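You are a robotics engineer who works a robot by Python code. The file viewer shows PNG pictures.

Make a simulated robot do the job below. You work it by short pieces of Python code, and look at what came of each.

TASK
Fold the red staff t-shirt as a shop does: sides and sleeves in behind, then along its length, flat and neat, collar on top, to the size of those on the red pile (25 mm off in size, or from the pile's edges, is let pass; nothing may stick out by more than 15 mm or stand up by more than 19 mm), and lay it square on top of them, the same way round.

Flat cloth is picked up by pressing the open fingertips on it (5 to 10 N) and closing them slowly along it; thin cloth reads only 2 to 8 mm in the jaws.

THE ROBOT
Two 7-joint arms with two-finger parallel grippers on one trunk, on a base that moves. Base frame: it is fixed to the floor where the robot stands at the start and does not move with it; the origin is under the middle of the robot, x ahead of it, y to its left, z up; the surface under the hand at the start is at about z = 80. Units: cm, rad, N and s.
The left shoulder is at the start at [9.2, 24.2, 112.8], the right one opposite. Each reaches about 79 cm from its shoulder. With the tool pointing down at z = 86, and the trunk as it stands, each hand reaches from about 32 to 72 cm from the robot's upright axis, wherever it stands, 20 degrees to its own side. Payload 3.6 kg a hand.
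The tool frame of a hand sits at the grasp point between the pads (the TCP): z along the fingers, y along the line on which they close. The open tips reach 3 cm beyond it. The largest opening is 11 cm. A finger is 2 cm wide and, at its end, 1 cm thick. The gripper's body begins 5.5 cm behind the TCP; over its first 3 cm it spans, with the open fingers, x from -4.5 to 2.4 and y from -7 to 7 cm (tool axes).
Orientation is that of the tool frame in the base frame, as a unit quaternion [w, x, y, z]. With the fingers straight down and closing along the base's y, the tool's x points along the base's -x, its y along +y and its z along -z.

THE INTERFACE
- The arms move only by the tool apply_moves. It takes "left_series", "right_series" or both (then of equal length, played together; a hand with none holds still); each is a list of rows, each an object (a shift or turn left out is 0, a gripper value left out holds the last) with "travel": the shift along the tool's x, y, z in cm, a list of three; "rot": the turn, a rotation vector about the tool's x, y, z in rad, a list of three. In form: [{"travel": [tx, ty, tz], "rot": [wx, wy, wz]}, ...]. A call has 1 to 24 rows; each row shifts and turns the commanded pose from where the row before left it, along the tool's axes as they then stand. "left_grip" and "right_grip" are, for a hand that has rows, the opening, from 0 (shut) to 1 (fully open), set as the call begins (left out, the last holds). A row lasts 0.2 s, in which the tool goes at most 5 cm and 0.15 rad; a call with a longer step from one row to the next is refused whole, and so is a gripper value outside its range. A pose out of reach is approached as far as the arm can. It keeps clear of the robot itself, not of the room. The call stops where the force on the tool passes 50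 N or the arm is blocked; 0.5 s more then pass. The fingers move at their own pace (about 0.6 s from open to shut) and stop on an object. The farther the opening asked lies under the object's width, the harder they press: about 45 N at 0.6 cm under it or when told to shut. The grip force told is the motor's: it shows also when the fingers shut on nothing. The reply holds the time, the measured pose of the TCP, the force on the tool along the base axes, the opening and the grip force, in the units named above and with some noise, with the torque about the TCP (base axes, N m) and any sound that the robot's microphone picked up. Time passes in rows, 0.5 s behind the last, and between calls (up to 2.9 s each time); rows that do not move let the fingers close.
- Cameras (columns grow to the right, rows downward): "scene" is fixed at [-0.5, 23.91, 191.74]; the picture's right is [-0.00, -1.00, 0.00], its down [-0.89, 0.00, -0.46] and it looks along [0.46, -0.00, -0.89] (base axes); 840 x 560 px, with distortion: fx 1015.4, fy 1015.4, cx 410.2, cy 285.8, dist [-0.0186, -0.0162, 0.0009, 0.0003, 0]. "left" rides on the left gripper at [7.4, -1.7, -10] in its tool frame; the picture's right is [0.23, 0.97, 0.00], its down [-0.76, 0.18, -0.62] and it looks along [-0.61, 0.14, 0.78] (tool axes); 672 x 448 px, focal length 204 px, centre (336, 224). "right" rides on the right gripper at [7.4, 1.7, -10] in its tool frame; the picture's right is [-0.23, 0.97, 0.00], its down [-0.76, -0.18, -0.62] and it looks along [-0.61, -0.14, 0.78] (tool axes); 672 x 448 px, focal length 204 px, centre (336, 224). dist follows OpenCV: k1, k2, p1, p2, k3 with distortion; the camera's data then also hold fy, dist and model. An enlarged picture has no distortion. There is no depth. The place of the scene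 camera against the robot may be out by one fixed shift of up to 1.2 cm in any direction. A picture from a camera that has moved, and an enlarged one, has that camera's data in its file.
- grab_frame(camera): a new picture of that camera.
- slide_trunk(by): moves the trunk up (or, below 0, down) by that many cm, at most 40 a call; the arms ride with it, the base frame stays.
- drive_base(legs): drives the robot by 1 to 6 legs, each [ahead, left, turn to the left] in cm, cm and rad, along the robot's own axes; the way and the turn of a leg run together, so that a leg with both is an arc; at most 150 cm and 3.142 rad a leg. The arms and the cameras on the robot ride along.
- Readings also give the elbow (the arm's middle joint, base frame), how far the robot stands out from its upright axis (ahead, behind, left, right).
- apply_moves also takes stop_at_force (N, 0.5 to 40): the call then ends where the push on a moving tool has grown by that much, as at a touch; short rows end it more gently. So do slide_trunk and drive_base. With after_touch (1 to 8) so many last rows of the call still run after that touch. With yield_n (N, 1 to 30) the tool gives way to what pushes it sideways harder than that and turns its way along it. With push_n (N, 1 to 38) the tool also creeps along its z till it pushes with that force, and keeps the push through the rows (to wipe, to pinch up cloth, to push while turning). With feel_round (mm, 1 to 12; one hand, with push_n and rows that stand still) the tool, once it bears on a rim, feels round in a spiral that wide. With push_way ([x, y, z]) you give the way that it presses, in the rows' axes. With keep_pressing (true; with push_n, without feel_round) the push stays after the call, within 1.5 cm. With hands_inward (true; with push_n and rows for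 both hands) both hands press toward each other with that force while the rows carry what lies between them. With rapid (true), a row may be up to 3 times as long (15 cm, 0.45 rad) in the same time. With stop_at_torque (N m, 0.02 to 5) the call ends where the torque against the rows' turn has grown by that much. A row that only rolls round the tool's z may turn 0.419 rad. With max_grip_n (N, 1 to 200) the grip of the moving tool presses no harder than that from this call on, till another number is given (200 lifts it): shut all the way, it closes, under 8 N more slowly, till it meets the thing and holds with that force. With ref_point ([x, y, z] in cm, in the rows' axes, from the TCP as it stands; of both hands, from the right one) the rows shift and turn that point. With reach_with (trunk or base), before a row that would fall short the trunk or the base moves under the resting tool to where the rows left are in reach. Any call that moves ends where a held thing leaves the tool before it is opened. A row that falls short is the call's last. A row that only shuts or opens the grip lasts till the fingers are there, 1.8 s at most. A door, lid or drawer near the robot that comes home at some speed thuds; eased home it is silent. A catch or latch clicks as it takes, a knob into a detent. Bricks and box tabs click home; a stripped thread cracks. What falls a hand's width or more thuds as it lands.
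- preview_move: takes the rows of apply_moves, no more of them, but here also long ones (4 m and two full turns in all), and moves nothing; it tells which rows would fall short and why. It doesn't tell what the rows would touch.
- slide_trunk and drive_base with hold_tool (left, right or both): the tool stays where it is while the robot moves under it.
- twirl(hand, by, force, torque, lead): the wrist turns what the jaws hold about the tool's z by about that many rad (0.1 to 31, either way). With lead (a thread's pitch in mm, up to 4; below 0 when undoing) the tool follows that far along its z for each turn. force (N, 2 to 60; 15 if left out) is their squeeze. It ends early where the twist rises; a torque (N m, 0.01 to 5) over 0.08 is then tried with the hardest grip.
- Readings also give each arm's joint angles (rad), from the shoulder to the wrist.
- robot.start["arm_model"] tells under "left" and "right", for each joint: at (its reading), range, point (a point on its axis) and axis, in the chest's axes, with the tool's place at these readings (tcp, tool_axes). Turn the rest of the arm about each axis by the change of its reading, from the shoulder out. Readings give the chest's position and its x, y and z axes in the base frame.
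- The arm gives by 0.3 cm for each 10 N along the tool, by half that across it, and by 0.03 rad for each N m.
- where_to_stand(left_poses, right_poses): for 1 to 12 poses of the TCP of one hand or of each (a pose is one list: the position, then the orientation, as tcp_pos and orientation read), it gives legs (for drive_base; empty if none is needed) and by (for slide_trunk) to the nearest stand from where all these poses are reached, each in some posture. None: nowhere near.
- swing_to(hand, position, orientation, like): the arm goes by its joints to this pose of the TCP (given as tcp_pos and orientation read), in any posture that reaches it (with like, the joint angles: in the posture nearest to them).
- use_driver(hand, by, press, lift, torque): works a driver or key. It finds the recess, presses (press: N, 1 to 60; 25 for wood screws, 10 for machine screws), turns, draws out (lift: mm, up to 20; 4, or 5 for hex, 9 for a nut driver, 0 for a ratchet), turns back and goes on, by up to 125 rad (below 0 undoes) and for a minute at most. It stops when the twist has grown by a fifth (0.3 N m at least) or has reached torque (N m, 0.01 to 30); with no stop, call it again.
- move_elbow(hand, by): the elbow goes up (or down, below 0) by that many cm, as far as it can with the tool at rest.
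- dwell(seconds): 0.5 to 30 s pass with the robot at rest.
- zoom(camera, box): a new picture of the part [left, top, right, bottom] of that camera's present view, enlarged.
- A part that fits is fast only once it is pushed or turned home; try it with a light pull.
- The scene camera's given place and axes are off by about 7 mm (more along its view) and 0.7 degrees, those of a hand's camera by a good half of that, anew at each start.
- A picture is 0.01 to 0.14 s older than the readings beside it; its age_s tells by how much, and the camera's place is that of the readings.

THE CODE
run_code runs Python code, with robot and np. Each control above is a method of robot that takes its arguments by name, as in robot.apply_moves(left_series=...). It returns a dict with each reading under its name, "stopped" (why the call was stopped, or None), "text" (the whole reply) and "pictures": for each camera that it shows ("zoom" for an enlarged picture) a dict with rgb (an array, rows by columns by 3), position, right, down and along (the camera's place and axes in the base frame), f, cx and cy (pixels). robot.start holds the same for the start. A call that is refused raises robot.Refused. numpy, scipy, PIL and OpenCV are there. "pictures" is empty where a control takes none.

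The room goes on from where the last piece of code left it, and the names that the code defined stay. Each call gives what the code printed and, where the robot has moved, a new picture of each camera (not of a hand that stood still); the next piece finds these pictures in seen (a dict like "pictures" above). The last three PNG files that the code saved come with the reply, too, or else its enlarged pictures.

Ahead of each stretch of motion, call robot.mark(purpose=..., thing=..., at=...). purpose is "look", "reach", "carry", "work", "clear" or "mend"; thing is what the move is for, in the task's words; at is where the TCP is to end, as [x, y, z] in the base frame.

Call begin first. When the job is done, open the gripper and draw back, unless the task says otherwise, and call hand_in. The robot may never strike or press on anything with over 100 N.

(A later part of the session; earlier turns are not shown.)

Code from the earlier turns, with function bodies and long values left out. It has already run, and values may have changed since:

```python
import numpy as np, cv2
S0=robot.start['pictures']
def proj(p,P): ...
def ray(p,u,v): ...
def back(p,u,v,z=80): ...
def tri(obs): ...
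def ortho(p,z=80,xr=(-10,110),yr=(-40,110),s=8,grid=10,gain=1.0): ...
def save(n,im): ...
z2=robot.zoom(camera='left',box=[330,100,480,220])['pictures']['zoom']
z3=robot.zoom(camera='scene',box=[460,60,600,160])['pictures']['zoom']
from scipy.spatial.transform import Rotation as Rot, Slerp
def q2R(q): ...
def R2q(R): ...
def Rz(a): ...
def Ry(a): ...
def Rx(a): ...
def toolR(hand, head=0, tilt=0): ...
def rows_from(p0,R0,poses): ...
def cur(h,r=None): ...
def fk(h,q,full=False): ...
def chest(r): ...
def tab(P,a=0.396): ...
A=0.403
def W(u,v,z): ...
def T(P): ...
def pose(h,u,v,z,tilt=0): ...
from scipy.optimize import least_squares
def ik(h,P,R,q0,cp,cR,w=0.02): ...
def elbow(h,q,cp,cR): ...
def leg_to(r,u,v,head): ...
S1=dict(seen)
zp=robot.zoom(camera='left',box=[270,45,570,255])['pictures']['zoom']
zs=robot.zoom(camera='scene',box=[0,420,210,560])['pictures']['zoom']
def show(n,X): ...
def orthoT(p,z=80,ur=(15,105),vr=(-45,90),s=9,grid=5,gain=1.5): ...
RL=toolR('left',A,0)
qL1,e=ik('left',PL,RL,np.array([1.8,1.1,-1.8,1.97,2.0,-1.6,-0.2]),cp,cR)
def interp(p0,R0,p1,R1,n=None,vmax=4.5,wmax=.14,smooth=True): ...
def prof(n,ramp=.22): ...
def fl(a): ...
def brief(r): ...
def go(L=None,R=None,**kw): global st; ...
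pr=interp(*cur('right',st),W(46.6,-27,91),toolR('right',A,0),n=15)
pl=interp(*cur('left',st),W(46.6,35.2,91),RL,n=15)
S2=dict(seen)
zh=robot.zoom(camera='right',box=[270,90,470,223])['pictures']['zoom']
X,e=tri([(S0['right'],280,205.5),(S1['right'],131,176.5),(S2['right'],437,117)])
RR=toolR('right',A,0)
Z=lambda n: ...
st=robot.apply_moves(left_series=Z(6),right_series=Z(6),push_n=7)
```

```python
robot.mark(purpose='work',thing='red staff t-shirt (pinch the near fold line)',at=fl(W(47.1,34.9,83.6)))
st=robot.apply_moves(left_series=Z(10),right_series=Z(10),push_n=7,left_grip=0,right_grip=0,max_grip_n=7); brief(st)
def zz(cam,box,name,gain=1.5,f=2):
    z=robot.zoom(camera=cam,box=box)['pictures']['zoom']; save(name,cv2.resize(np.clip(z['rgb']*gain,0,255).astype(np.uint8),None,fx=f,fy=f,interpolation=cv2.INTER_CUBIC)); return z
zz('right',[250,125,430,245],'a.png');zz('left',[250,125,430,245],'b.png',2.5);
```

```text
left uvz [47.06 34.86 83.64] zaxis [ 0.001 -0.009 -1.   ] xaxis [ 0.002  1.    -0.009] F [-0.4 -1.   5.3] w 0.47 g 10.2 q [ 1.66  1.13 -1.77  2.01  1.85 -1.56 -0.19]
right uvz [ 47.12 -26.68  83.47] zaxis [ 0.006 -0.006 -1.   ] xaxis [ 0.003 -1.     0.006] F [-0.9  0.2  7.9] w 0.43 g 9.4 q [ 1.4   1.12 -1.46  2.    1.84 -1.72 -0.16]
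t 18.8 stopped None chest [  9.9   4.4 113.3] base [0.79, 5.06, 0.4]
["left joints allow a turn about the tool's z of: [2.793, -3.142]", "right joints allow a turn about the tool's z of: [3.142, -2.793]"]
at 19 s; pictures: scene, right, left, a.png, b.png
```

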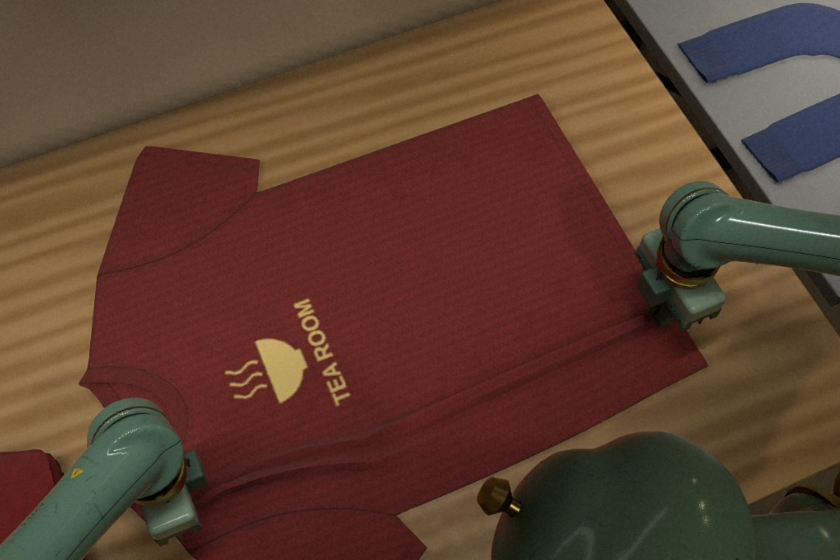

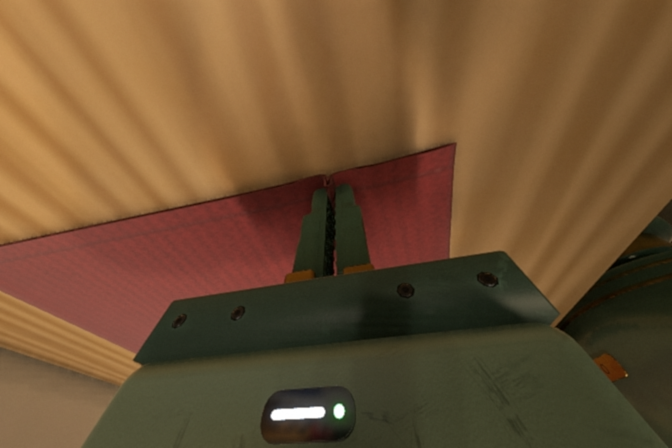

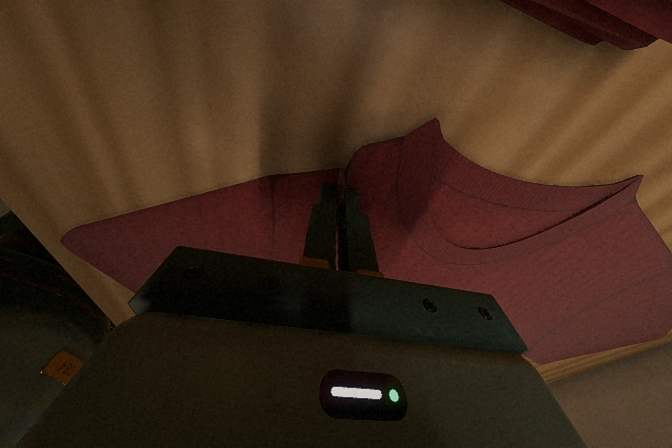

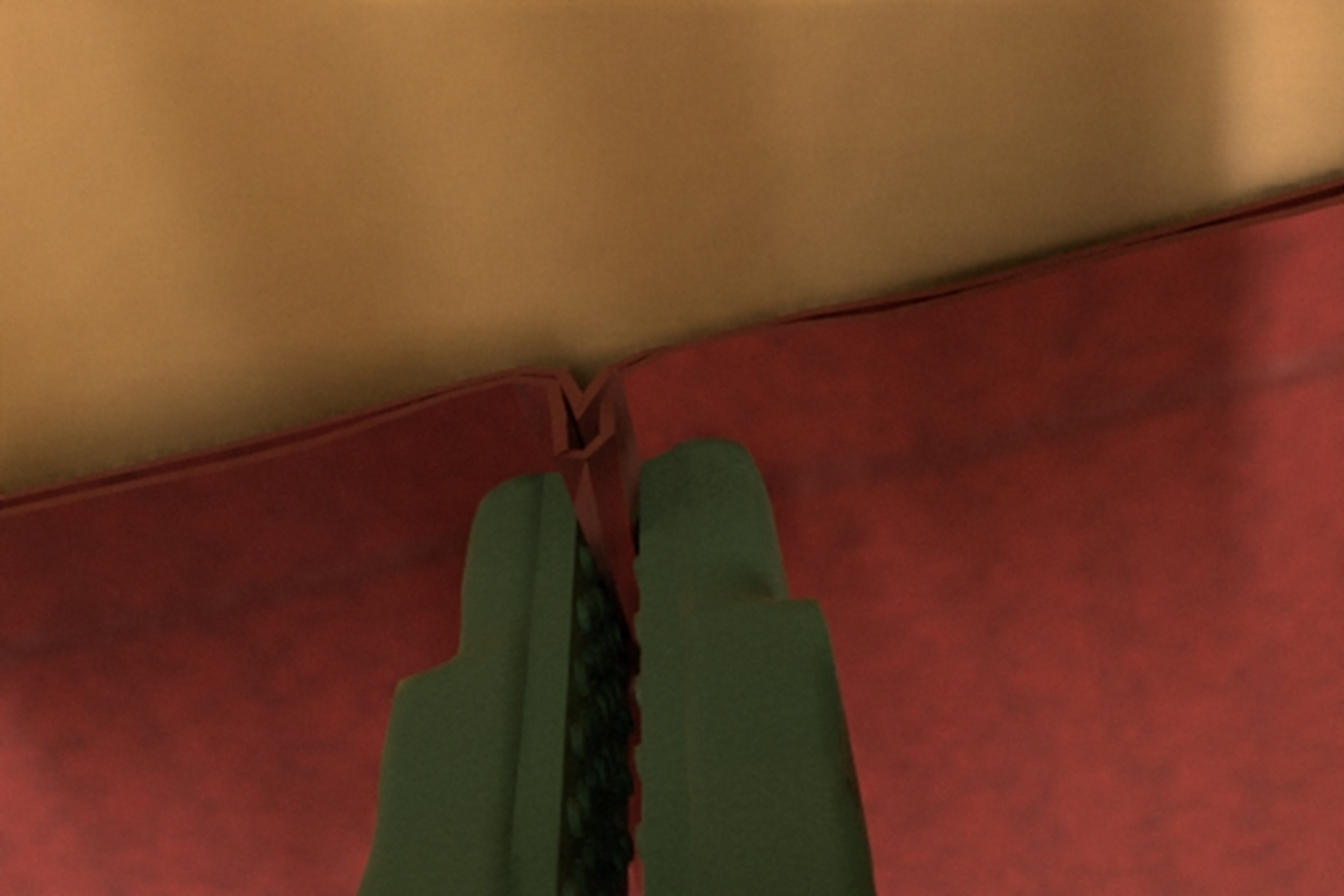

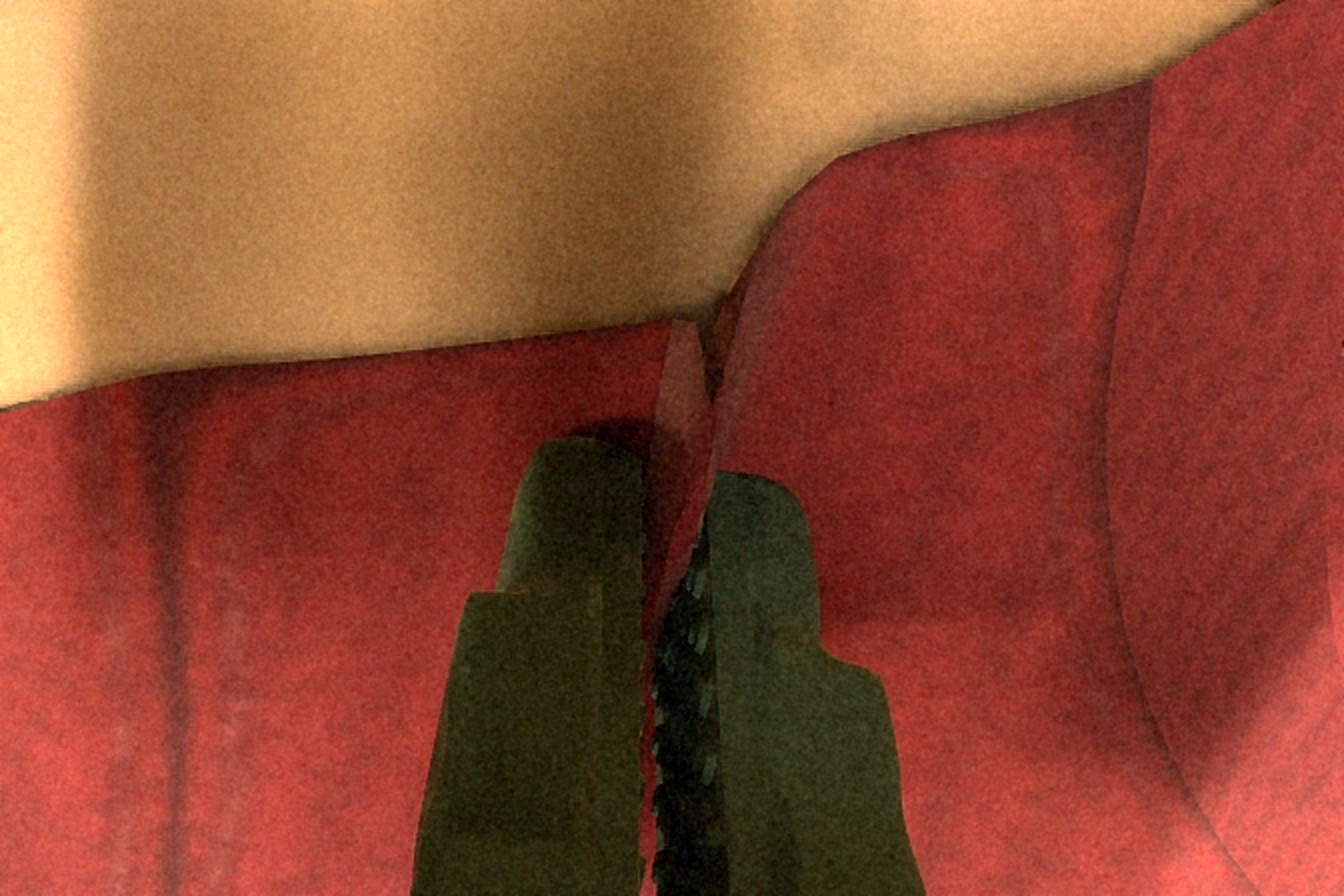

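```python
robot.mark(purpose='work',thing='red staff t-shirt (fold near side and sleeve in behind)',at=fl(W(67,35.2,108.5)))
n=14; ss=prof(n)
def path(h,v0,v1):
    p0,R0=cur(h,st); t0=T(p0); out=[]
    for s in ss:
        su=s**1.25
        out.append((W(t0[0]+(67-t0[0])*su, t0[1]+(v1-t0[1])*min(1,3*s), t0[2]+(108.5-t0[2])*s),toolR(h,A,.3*s)))
    return out
pl=path('left',34.9,35.2);pr=path('right',-26.7,-27.0)
print(robot.preview_move(left_series=rows_from(*cur('left',st),pl),right_series=rows_from(*cur('right',st),pr))['text'])
go(pl,pr,left_grip=0,right_grip=0,max_grip_n=30);
```

```text
every row is in reach
left uvz [ 67.07  35.13 108.16] zaxis [ 0.288  0.005 -0.958] xaxis [0.002 1.    0.006] F [ 0.3 -0.7 -0.5] w 0.35 g 27.8 q [ 2.03  0.74 -1.56  1.27  2.15 -1.89 -0.43]
right uvz [ 67.19 -27.09 108.13] zaxis [ 0.289  0.001 -0.957] xaxis [ 0.    -1.    -0.001] F [-0.   1.4 -0.7] w 0.35 g 24.2 q [ 1.87  0.71 -1.27  1.25  2.08 -2.07 -0.38]
t 22.7 stopped None chest [ 10.    4.4 113.3] base [0.79, 5.06, 0.4]
["left joints allow a turn about the tool's z of: [2.793, -3.84]", "right joints allow a turn about the tool's z of: [3.84, -2.793]"]
at 23 s; pictures: scene, right, left
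```

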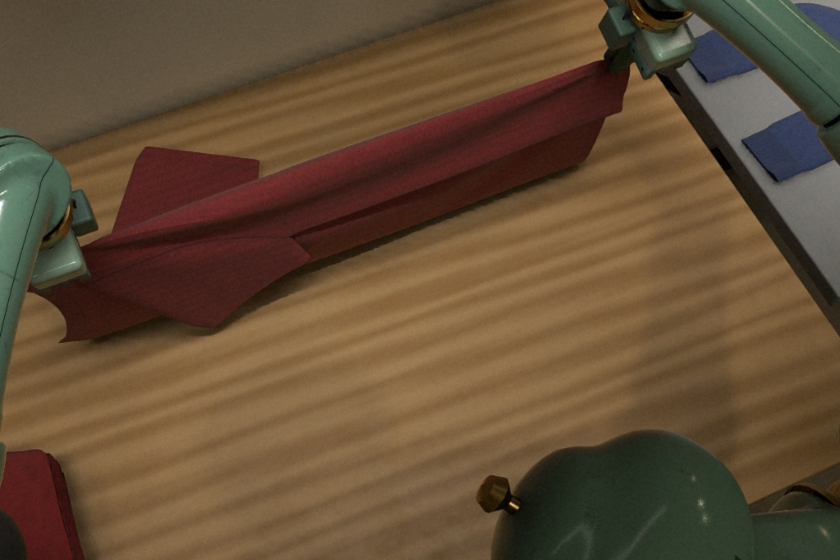

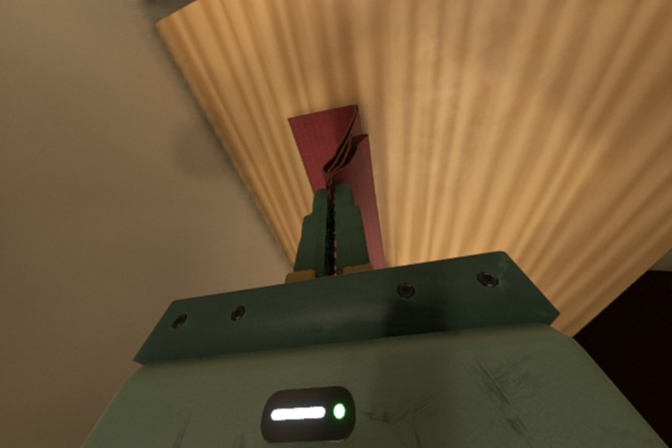

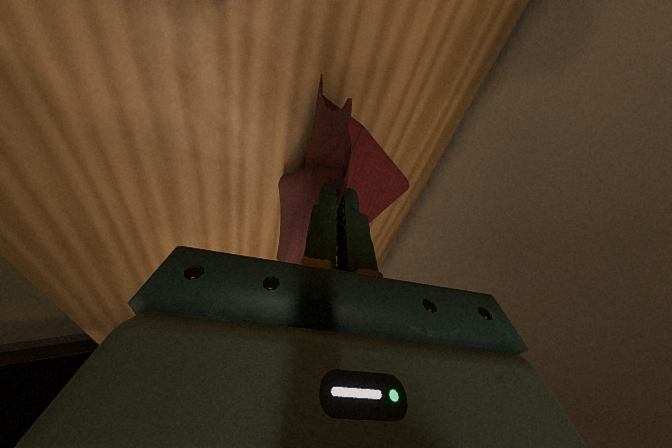

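```python
S3=dict(seen)
za=zz('scene',[20,130,380,370],'a.png',1.8,1.5);zb=zz('left',[200,60,470,280],'b.png',2.5);zc=zz('right',[230,90,450,270],'c.png',1.5)
```

```text
at 23 s; pictures: a.png, b.png, c.png
```

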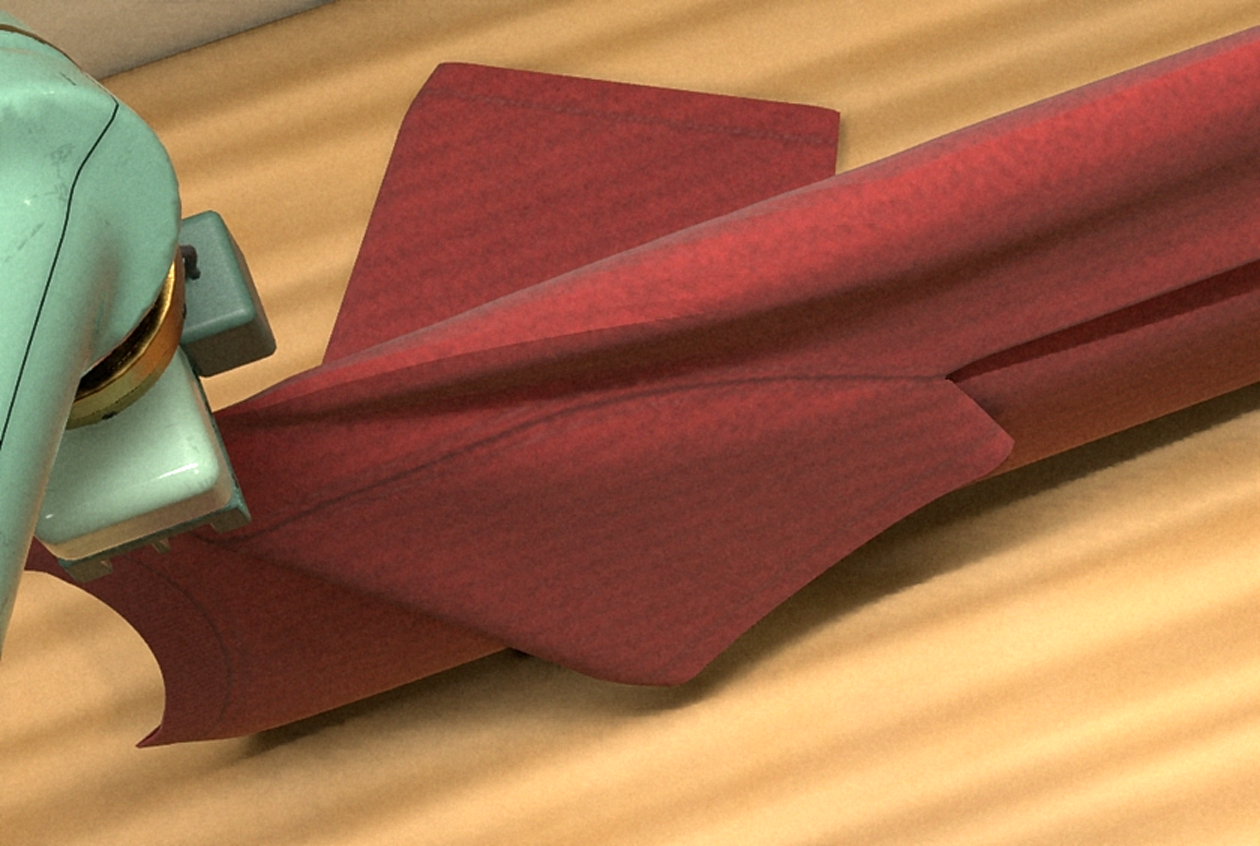

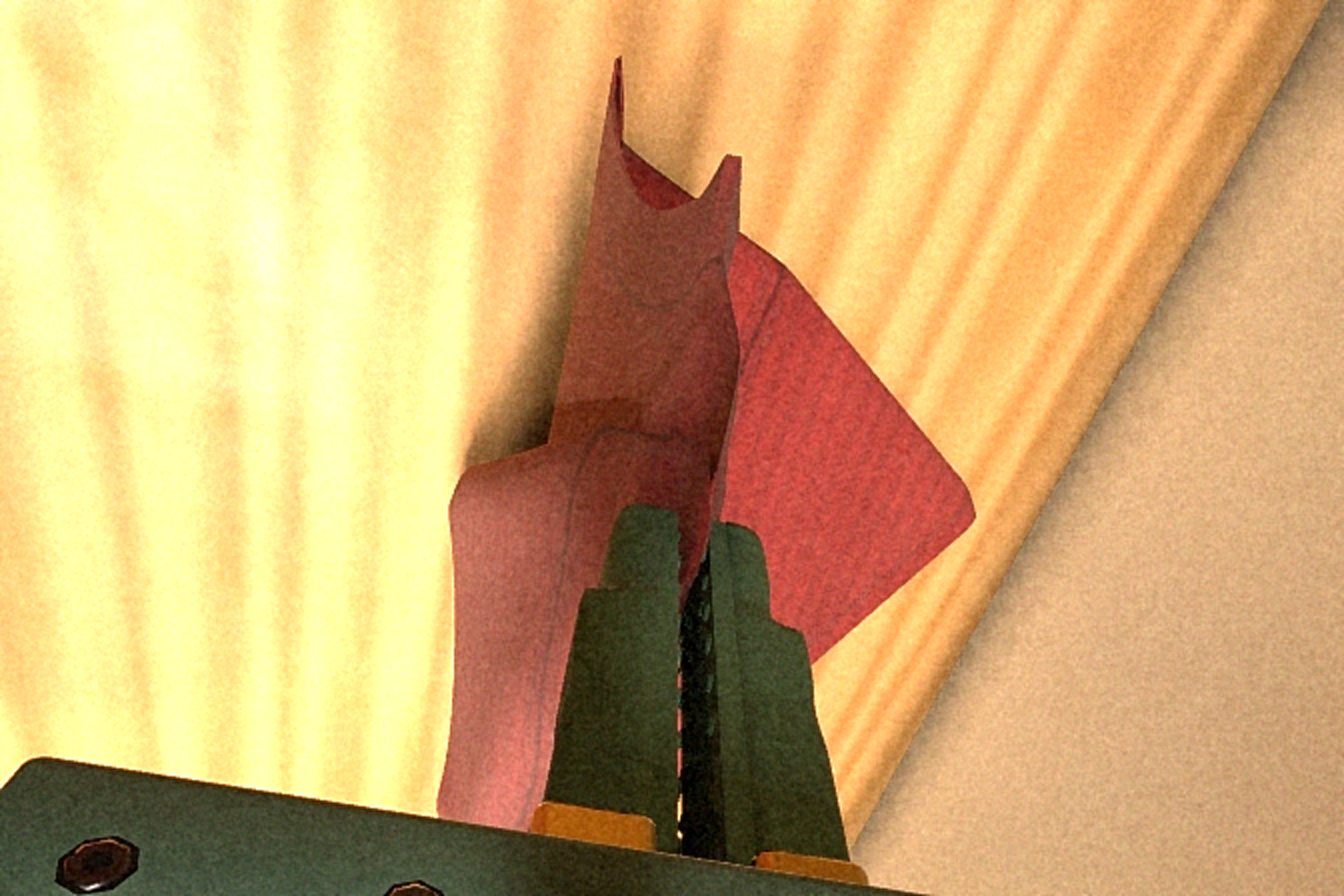

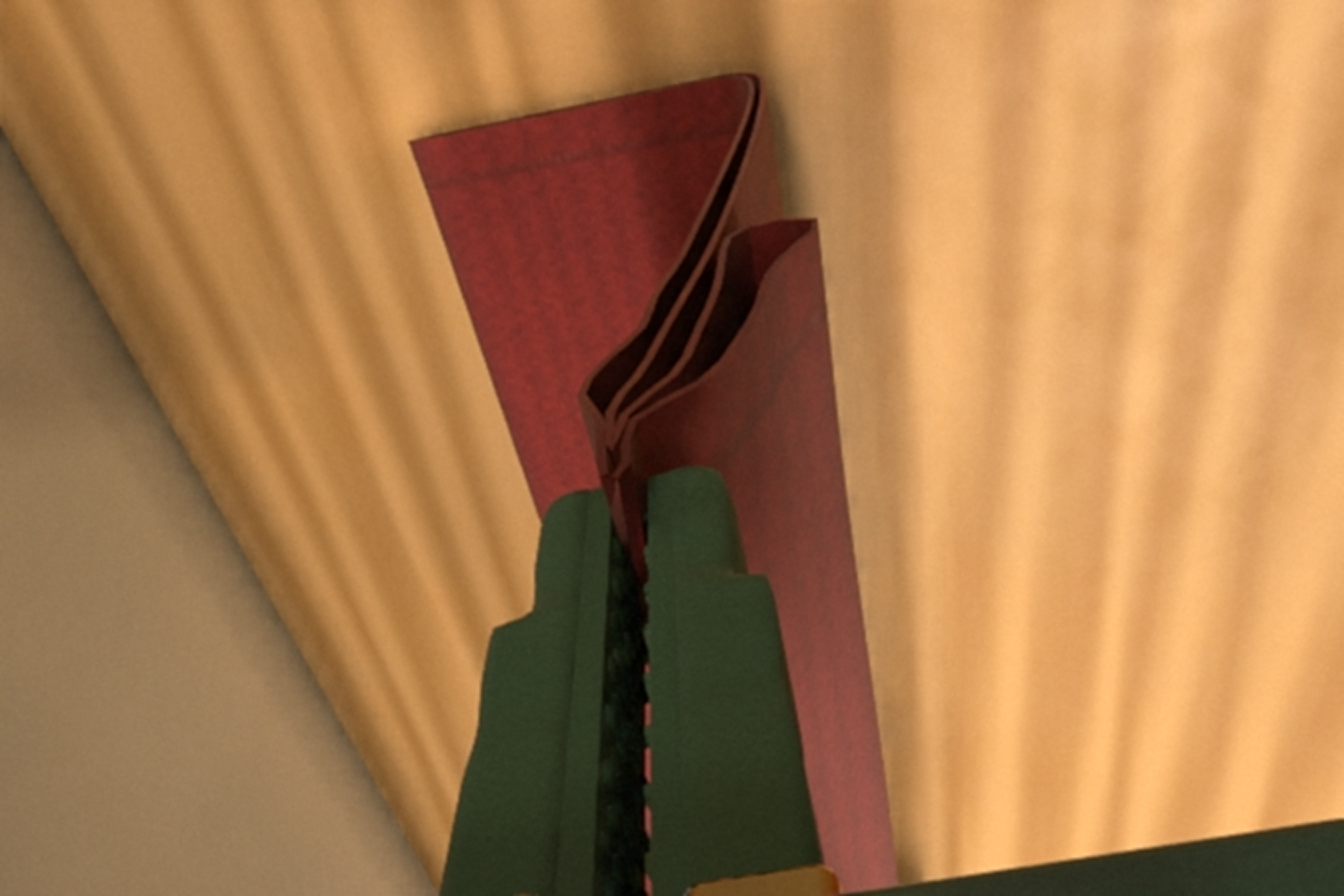

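```python
# scene camera correction: small rotation + shift fitted to points measured with the hand cameras
ZT=80.5
cal=[(W(53.6,41.1,80.7),zs,(436,260)),(W(69.1,41.0,80.7),S1['scene'],(74,369)),(W(36.8,-28.4,80.65),S1['scene'],(717,382.5)),(W(86.0,-28.2,80.65),z3,(422,129))]
show('hem near now',back(S2['right'],437,117,80.65))
def corr(p,x):
    q=dict(p);R=Rot.from_rotvec(x[:3]).as_matrix()
    for k in ['right','down','along']: q[k]=R@np.asarray(p[k])
    q['position']=np.asarray(p['position'])+x[3:]; return q
def res(x):
    r=[(back(corr(p,x),*uv,z=X[2])-X)[:2]/.3 for X,p,uv in cal]
    return np.r_[np.concatenate(r),x[:3]/.008,x[3:]/.9]
XC=least_squares(res,np.zeros(6)).x;print(np.round(XC,4),np.round(res(XC),2))
C=lambda p:corr(p,XC)
X,e=tri([(C(za),680/1.5,686/1.5),(zb,452/2,495/2)]);show('sleeve tip',X);print(e)
X,e=tri([(C(za),137/1.5,746/1.5),(zb,620/2,56/2)]);show('far collar tip',X);print(e)
X,e=tri([(C(S3['scene']),623,110),(zc,817/2,219/2)]);show('hem near corner',X);print(e)
X,e=tri([(C(za),440/1.5,63/1.5),(zb,975/2,515/2)]);show('far sleeve tip',X);print(e)
show('hem far',back(zc,411/2,141/2,80.65))
```

```text
hem near now [ 36.78 -28.38  80.65]
[ 0.0051 -0.0051 -0.0021  0.1237  0.3947  0.54  ] [ 0.03 -0.14 -0.28  0.04  0.52  0.16 -0.31 -0.21  0.64 -0.64 -0.26  0.14
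  0.44  0.6 ]
sleeve tip [66.49 23.79 83.42]
[array([ 0.2, -0.8]), array([-0.4, -0.4])]
far collar tip [70.5  40.96 85.51]
[array([ 1.1, -1.4]), array([-0.6, -1.6])]
hem near corner [ 66.56 -28.62  97.48]
[array([-0.6, -0.6]), array([ 2.2, -1.6])]
far sleeve tip [95.69 23.99 82.41]
[array([-1.1, -1.7]), array([-1.1, -0.1])]
hem far [ 84.5  -28.47  80.65]
at 23 s; pictures: none, as the robot has not moved
```

```python
def tips(h,r=None):
    p,R=cur(h,r or st); return T(p+3*R[:,2])
def tcp_from_tips(h,u,v,z,tilt,head=None):
    R=toolR(h,A if head is None else head,tilt); return (W(u,v,z)-3*R[:,2],R)
def laypath(h,u1,v1,z1,t0,t1,n=20,bow=.06):
    a=tips(h); out=[]
    for s in prof(n,.15):
        sz=s+bow*np.sin(np.pi*s**1.5)
        out.append(tcp_from_tips(h,a[0]+(u1-a[0])*s,a[1]+(v1-a[1])*min(1,4*s),a[2]+(z1-a[2])*sz,t0+(t1-t0)*s))
    return out
for u1 in [41.5,42.5,43.5]:
    pl=laypath('left',u1,35.45,81.8,.29,.45);pr=laypath('right',u1,-27.35,81.7,.29,.45)
    t=robot.preview_move(left_series=rows_from(*cur('left',st),pl),right_series=rows_from(*cur('right',st),pr))['text'];print(u1,t)
    if t.startswith('every'): break
print(np.round([T(p+3*R[:,2]) for p,R in pl],1))
if t.startswith('every'):
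    robot.mark(purpose='work',thing='red staff t-shirt (fold near side and sleeve in behind)',at=fl(pl[-1][0]))
    go(pl,pr)
```

```text
41.5 left hand would fall short: row 19 (row 19: joint 4 at its end (1 is at the shoulder); short by 0.4 cm and 0.0 rad; the last pose is in reach with the trunk moved by 5.0 cm; with reach_with the robot looks for a place from which the rows are in reach)
42.5 every row is in reach
[[ 67.7  35.2 105.1]
 [ 66.9  35.2 104.3]
 [ 65.7  35.3 103.1]
 [ 64.2  35.3 101.6]
 [ 62.7  35.4 100. ]
 [ 61.2  35.5  98.5]
 [ 59.7  35.5  96.9]
 [ 58.2  35.5  95.4]
 [ 56.7  35.5  93.8]
 [ 55.2  35.4  92.3]
 [ 53.7  35.4  90.8]
 [ 52.2  35.4  89.4]
 [ 50.7  35.4  88. ]
 [ 49.2  35.5  86.7]
 [ 47.7  35.5  85.5]
 [ 46.2  35.5  84.4]
 [ 44.7  35.5  83.3]
 [ 43.5  35.5  82.5]
 [ 42.7  35.4  82. ]
 [ 42.5  35.5  81.8]]
left uvz [41.24 35.35 84.43] zaxis [ 0.435  0.004 -0.9  ] xaxis [-0.006  1.     0.001] F [ 0.8 -0.9 -0.1] w 0.35 g 27.5 q [ 1.45  1.43 -1.75  2.49  1.07 -1.36  0.1 ]
right uvz [ 41.2  -27.25  84.34] zaxis [ 0.432 -0.002 -0.902] xaxis [ 0.001 -1.     0.003] F [0.5 1.5 0.1] w 0.35 g 24.4 q [ 1.14  1.44 -1.42  2.48  1.09 -1.36  0.02]
t 27.7 stopped None chest [ 10.    4.4 113.3] base [0.79, 5.06, 0.4]
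["left joints allow a turn about the tool's z of: [3.142, -2.793]", "right joints allow a turn about the tool's z of: [2.967, -2.967]"]
at 28 s; pictures: scene, right, left
```

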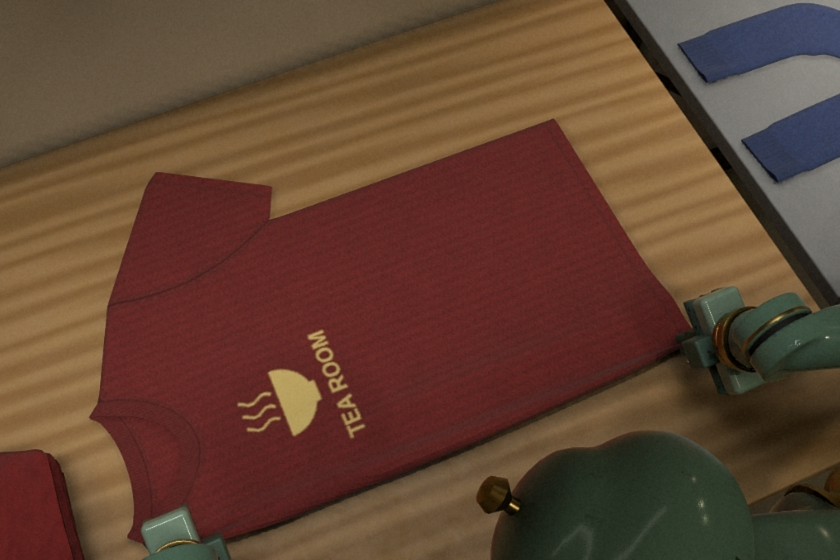

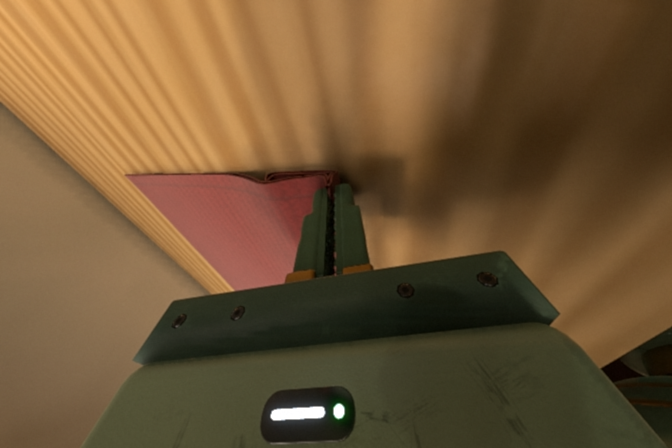

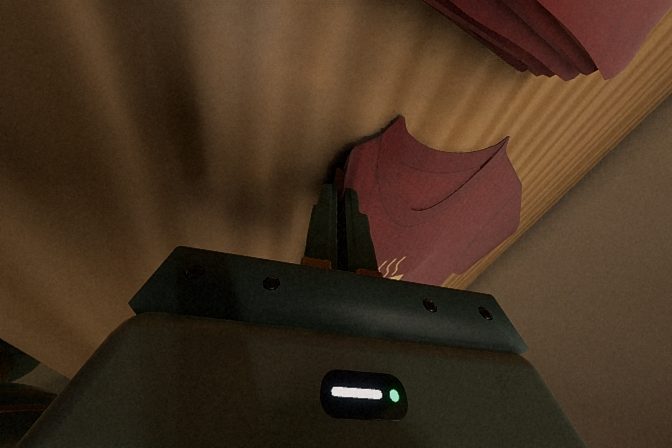

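```python
S4=dict(seen)
zc=zz('right',[220,130,360,223],'a.png',1.5);zb=zz('left',[300,100,460,220],'b.png',2.5)
save('c.png',orthoT(C(S4['scene']),z=80.7,ur=(30,100),vr=(-40,50),s=14,gain=1.8))
```

```text
at 28 s; pictures: a.png, b.png, c.png
```

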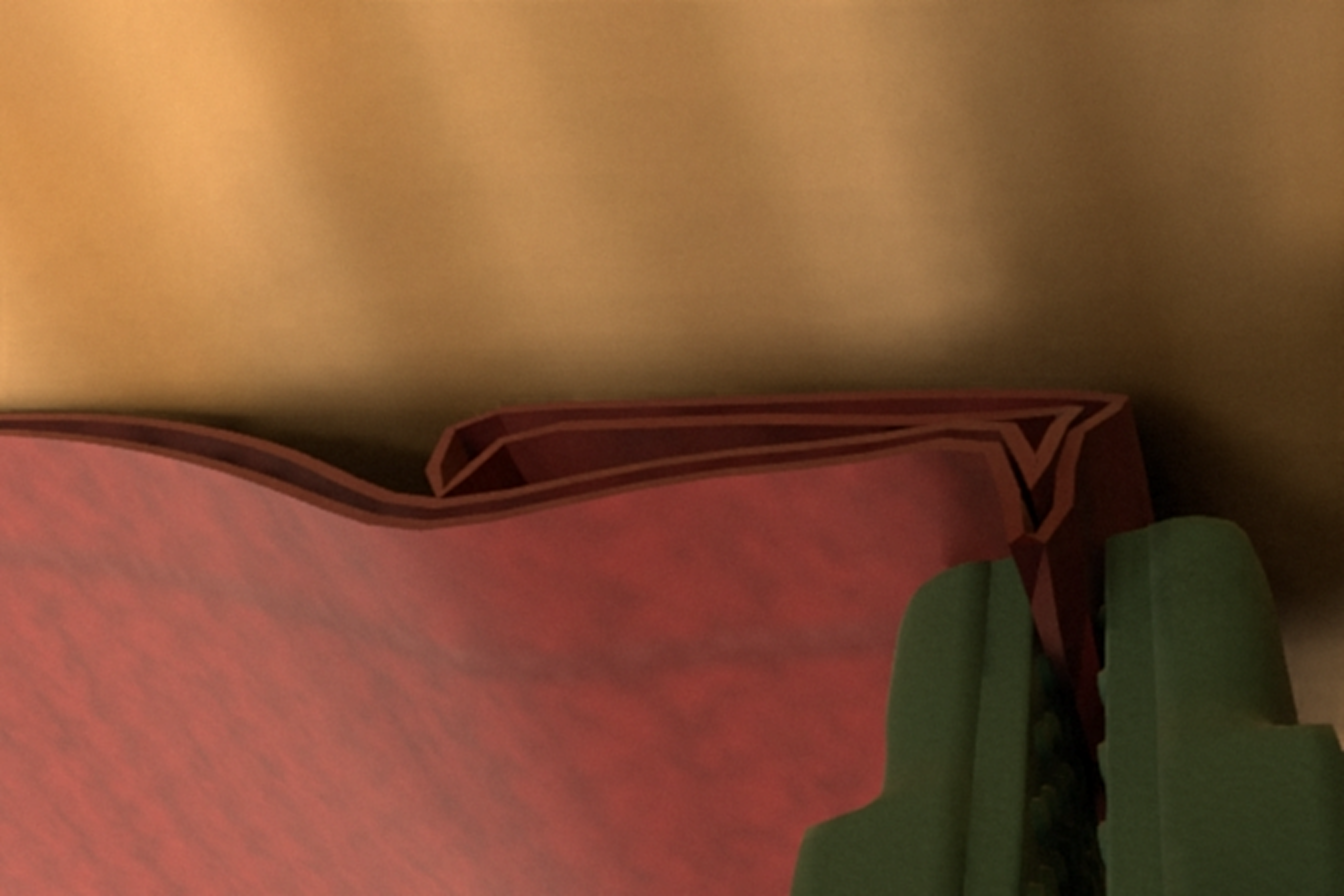

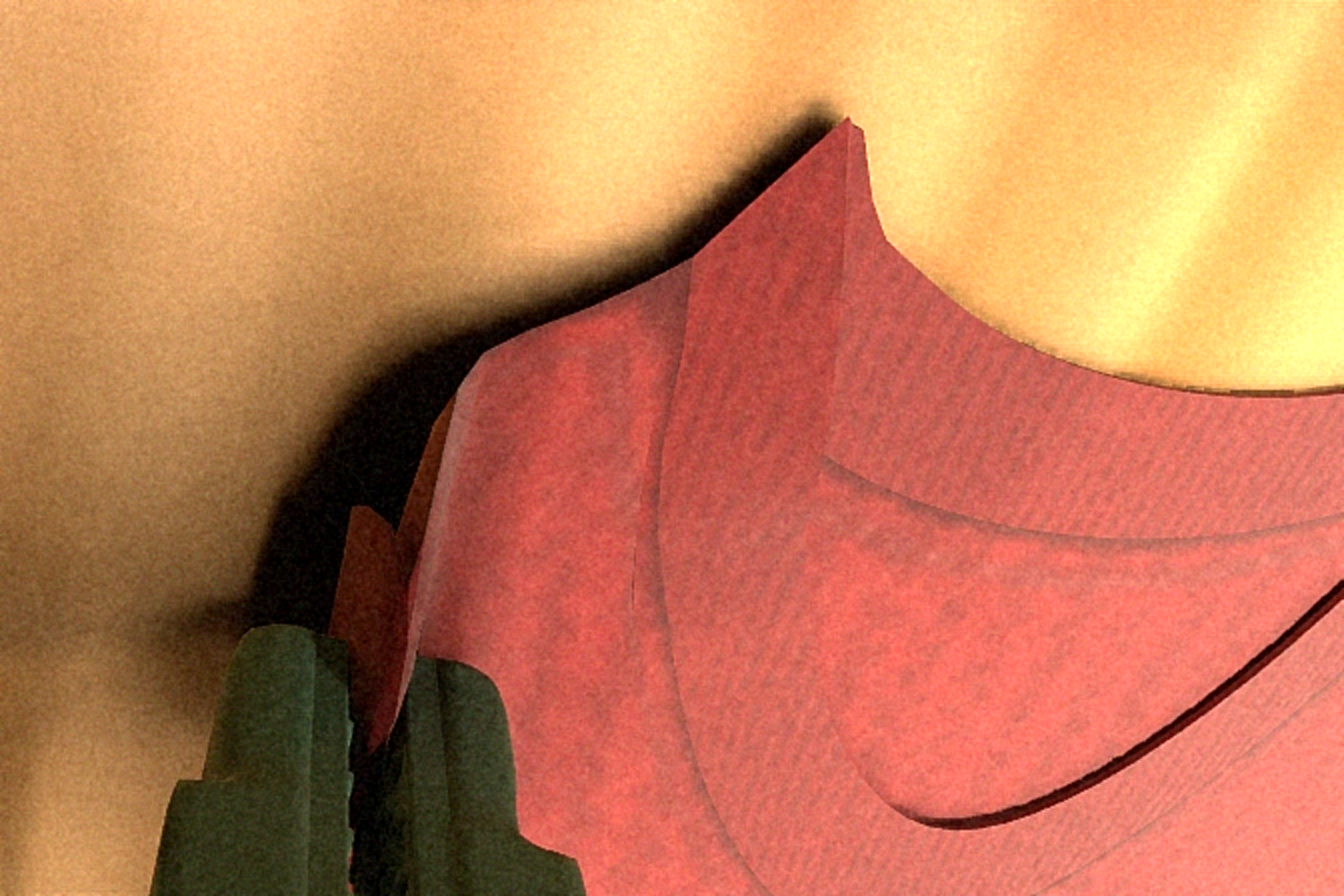

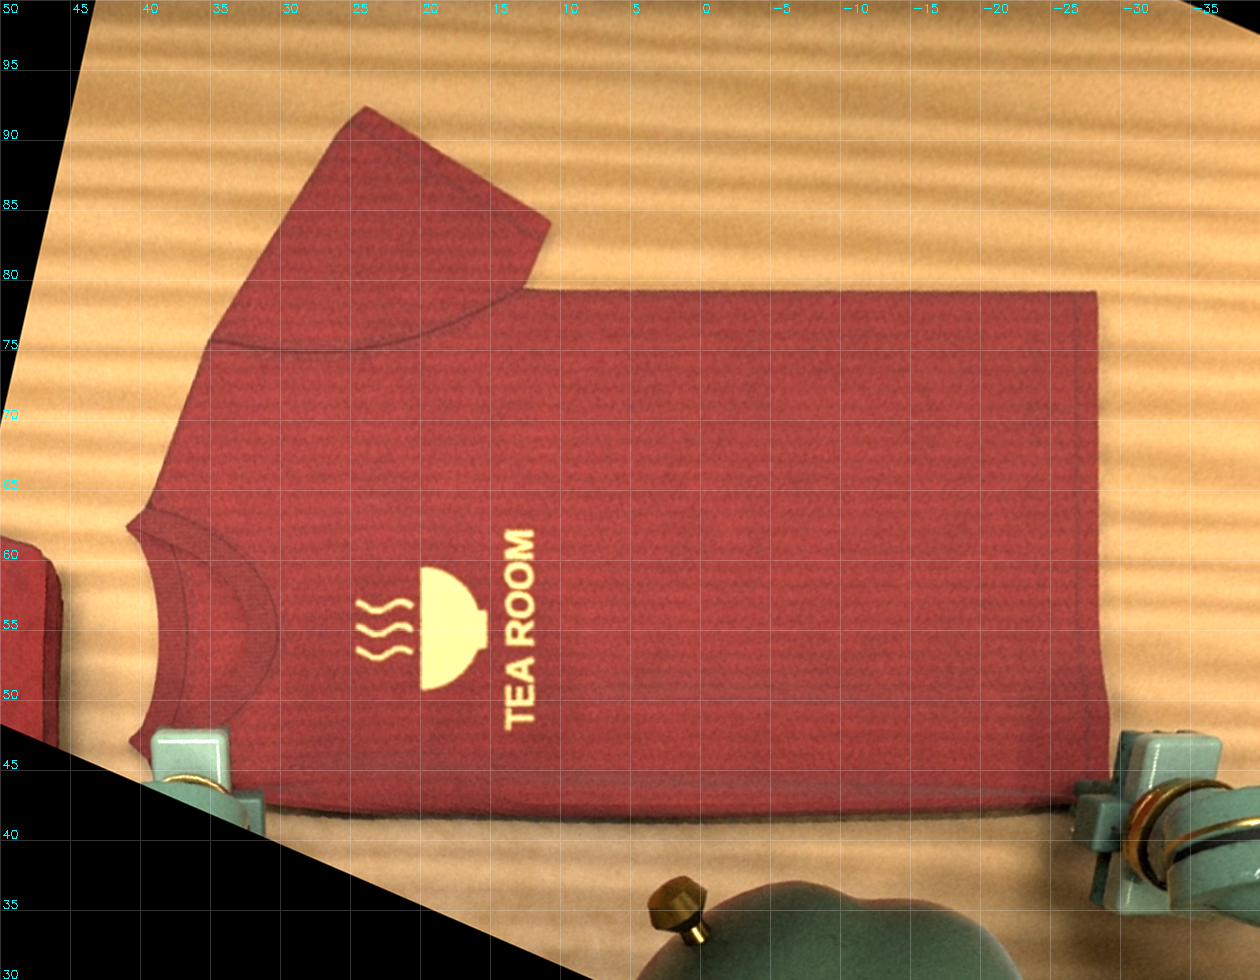

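```python
def release_path(h,dv,t0):
    a=tips(h); sg=np.sign(t0)
    wp=[(0,dv*.5,0.0,t0),(0,dv,.15,t0*.97),(-.1*sg,dv,.4,t0*.9),(-.4*sg,dv,1.2,t0*.8),(-.6*sg,dv,2.8,t0*.65),(0,dv,5.0,t0*.5)]
    return [tcp_from_tips(h,a[0]+x,a[1]+y,a[2]+z,t) for x,y,z,t in wp]
pl=release_path('left',-.4,.45);pr=release_path('right',.4,.45)
pl+=interp(*pl[-1],W(60,35,93),toolR('left',A,0),n=7);pr+=interp(*pr[-1],W(60,-26.7,93),toolR('right',A,0),n=7)
t=robot.preview_move(left_series=rows_from(*cur('left',st),pl),right_series=rows_from(*cur('right',st),pr))['text'];print(t)
if t.startswith('every'):
    robot.mark(purpose='clear',thing='red staff t-shirt',at=fl(pl[-1][0]))
    go(pl,pr,left_grip=4.2/11,right_grip=4.2/11)
    Ls=[pose('left',69,35,83.5),pose('left',68.5,35,84.4,-.45),pose('left',43,35,108)]
    Rs=[pose('right',69,-27,83.5),pose('right',68.5,-27,84.4,-.45),pose('right',43,-27,108)]
    print(robot.where_to_stand(left_poses=Ls,right_poses=Rs)['text'])
```

```text
every row is in reach
left uvz [60.02 34.95 93.14] zaxis [ 0.007 -0.003 -1.   ] xaxis [ 0.007  1.    -0.003] F [ 0.3  0.1 -0.1] w 4.17 g 0.0 q [ 1.8   0.85 -1.64  1.48  2.17 -1.84 -0.36]
right uvz [ 59.94 -26.78  93.08] zaxis [ 0.008  0.006 -1.   ] xaxis [ 0.001 -1.    -0.006] F [-0.1  0.4  0. ] w 4.25 g 0.1 q [ 1.61  0.83 -1.35  1.47  2.13 -2.03 -0.28]
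t 31.0 stopped None chest [ 10.    4.4 113.2] base [0.79, 5.06, 0.4]
["left joints allow a turn about the tool's z of: [2.793, -3.665]", "right joints allow a turn about the tool's z of: [3.491, -3.142]"]
legs: []
by: -20.0
at 31 s; pictures: scene, right, left
```

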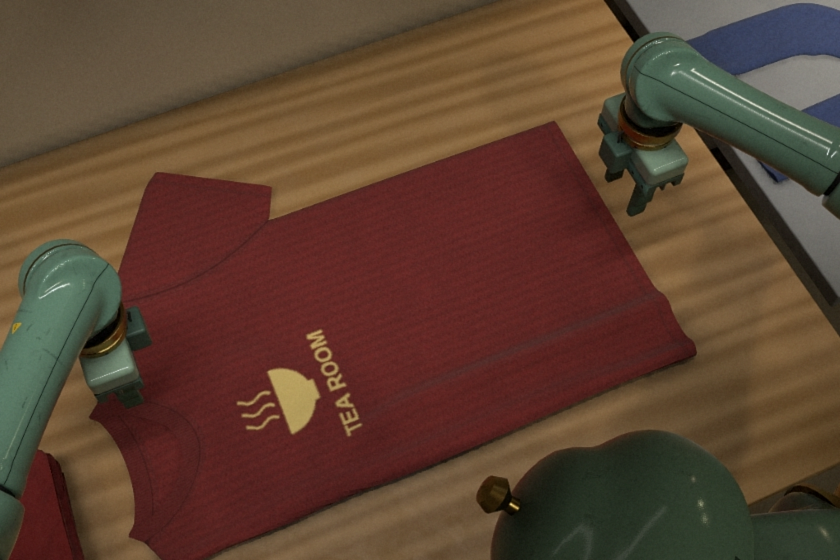

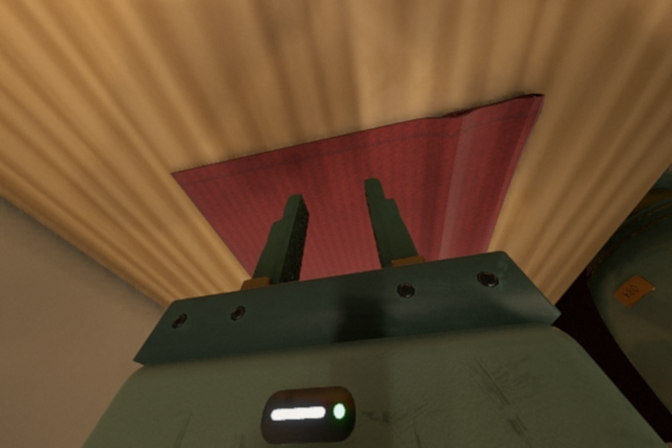

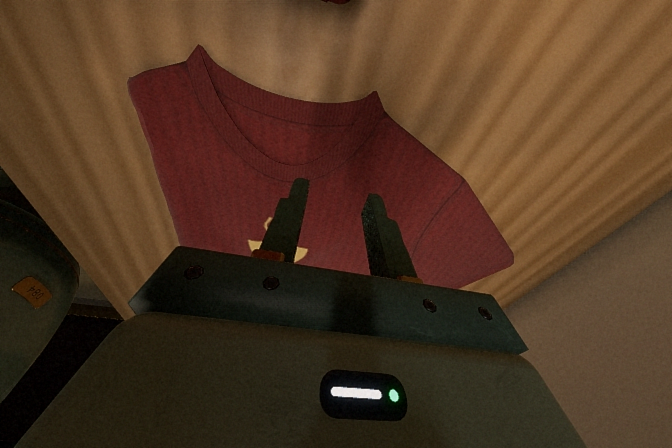

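```python
S5=dict(seen)
zc=zz('right',[410,60,570,166],'a.png',1.5)
save('c.png',orthoT(C(S5['scene']),z=80.8,ur=(30,100),vr=(-40,50),s=14,gain=1.8))
a=orthoT(S5['left'],z=80.8,ur=(35,95),vr=(15,50),s=16,gain=2);b=orthoT(S5['right'],z=80.8,ur=(35,95),vr=(-38,-3),s=16)
save('b.png',np.hstack([a,b]))
```

```text
at 31 s; pictures: a.png, c.png, b.png
```

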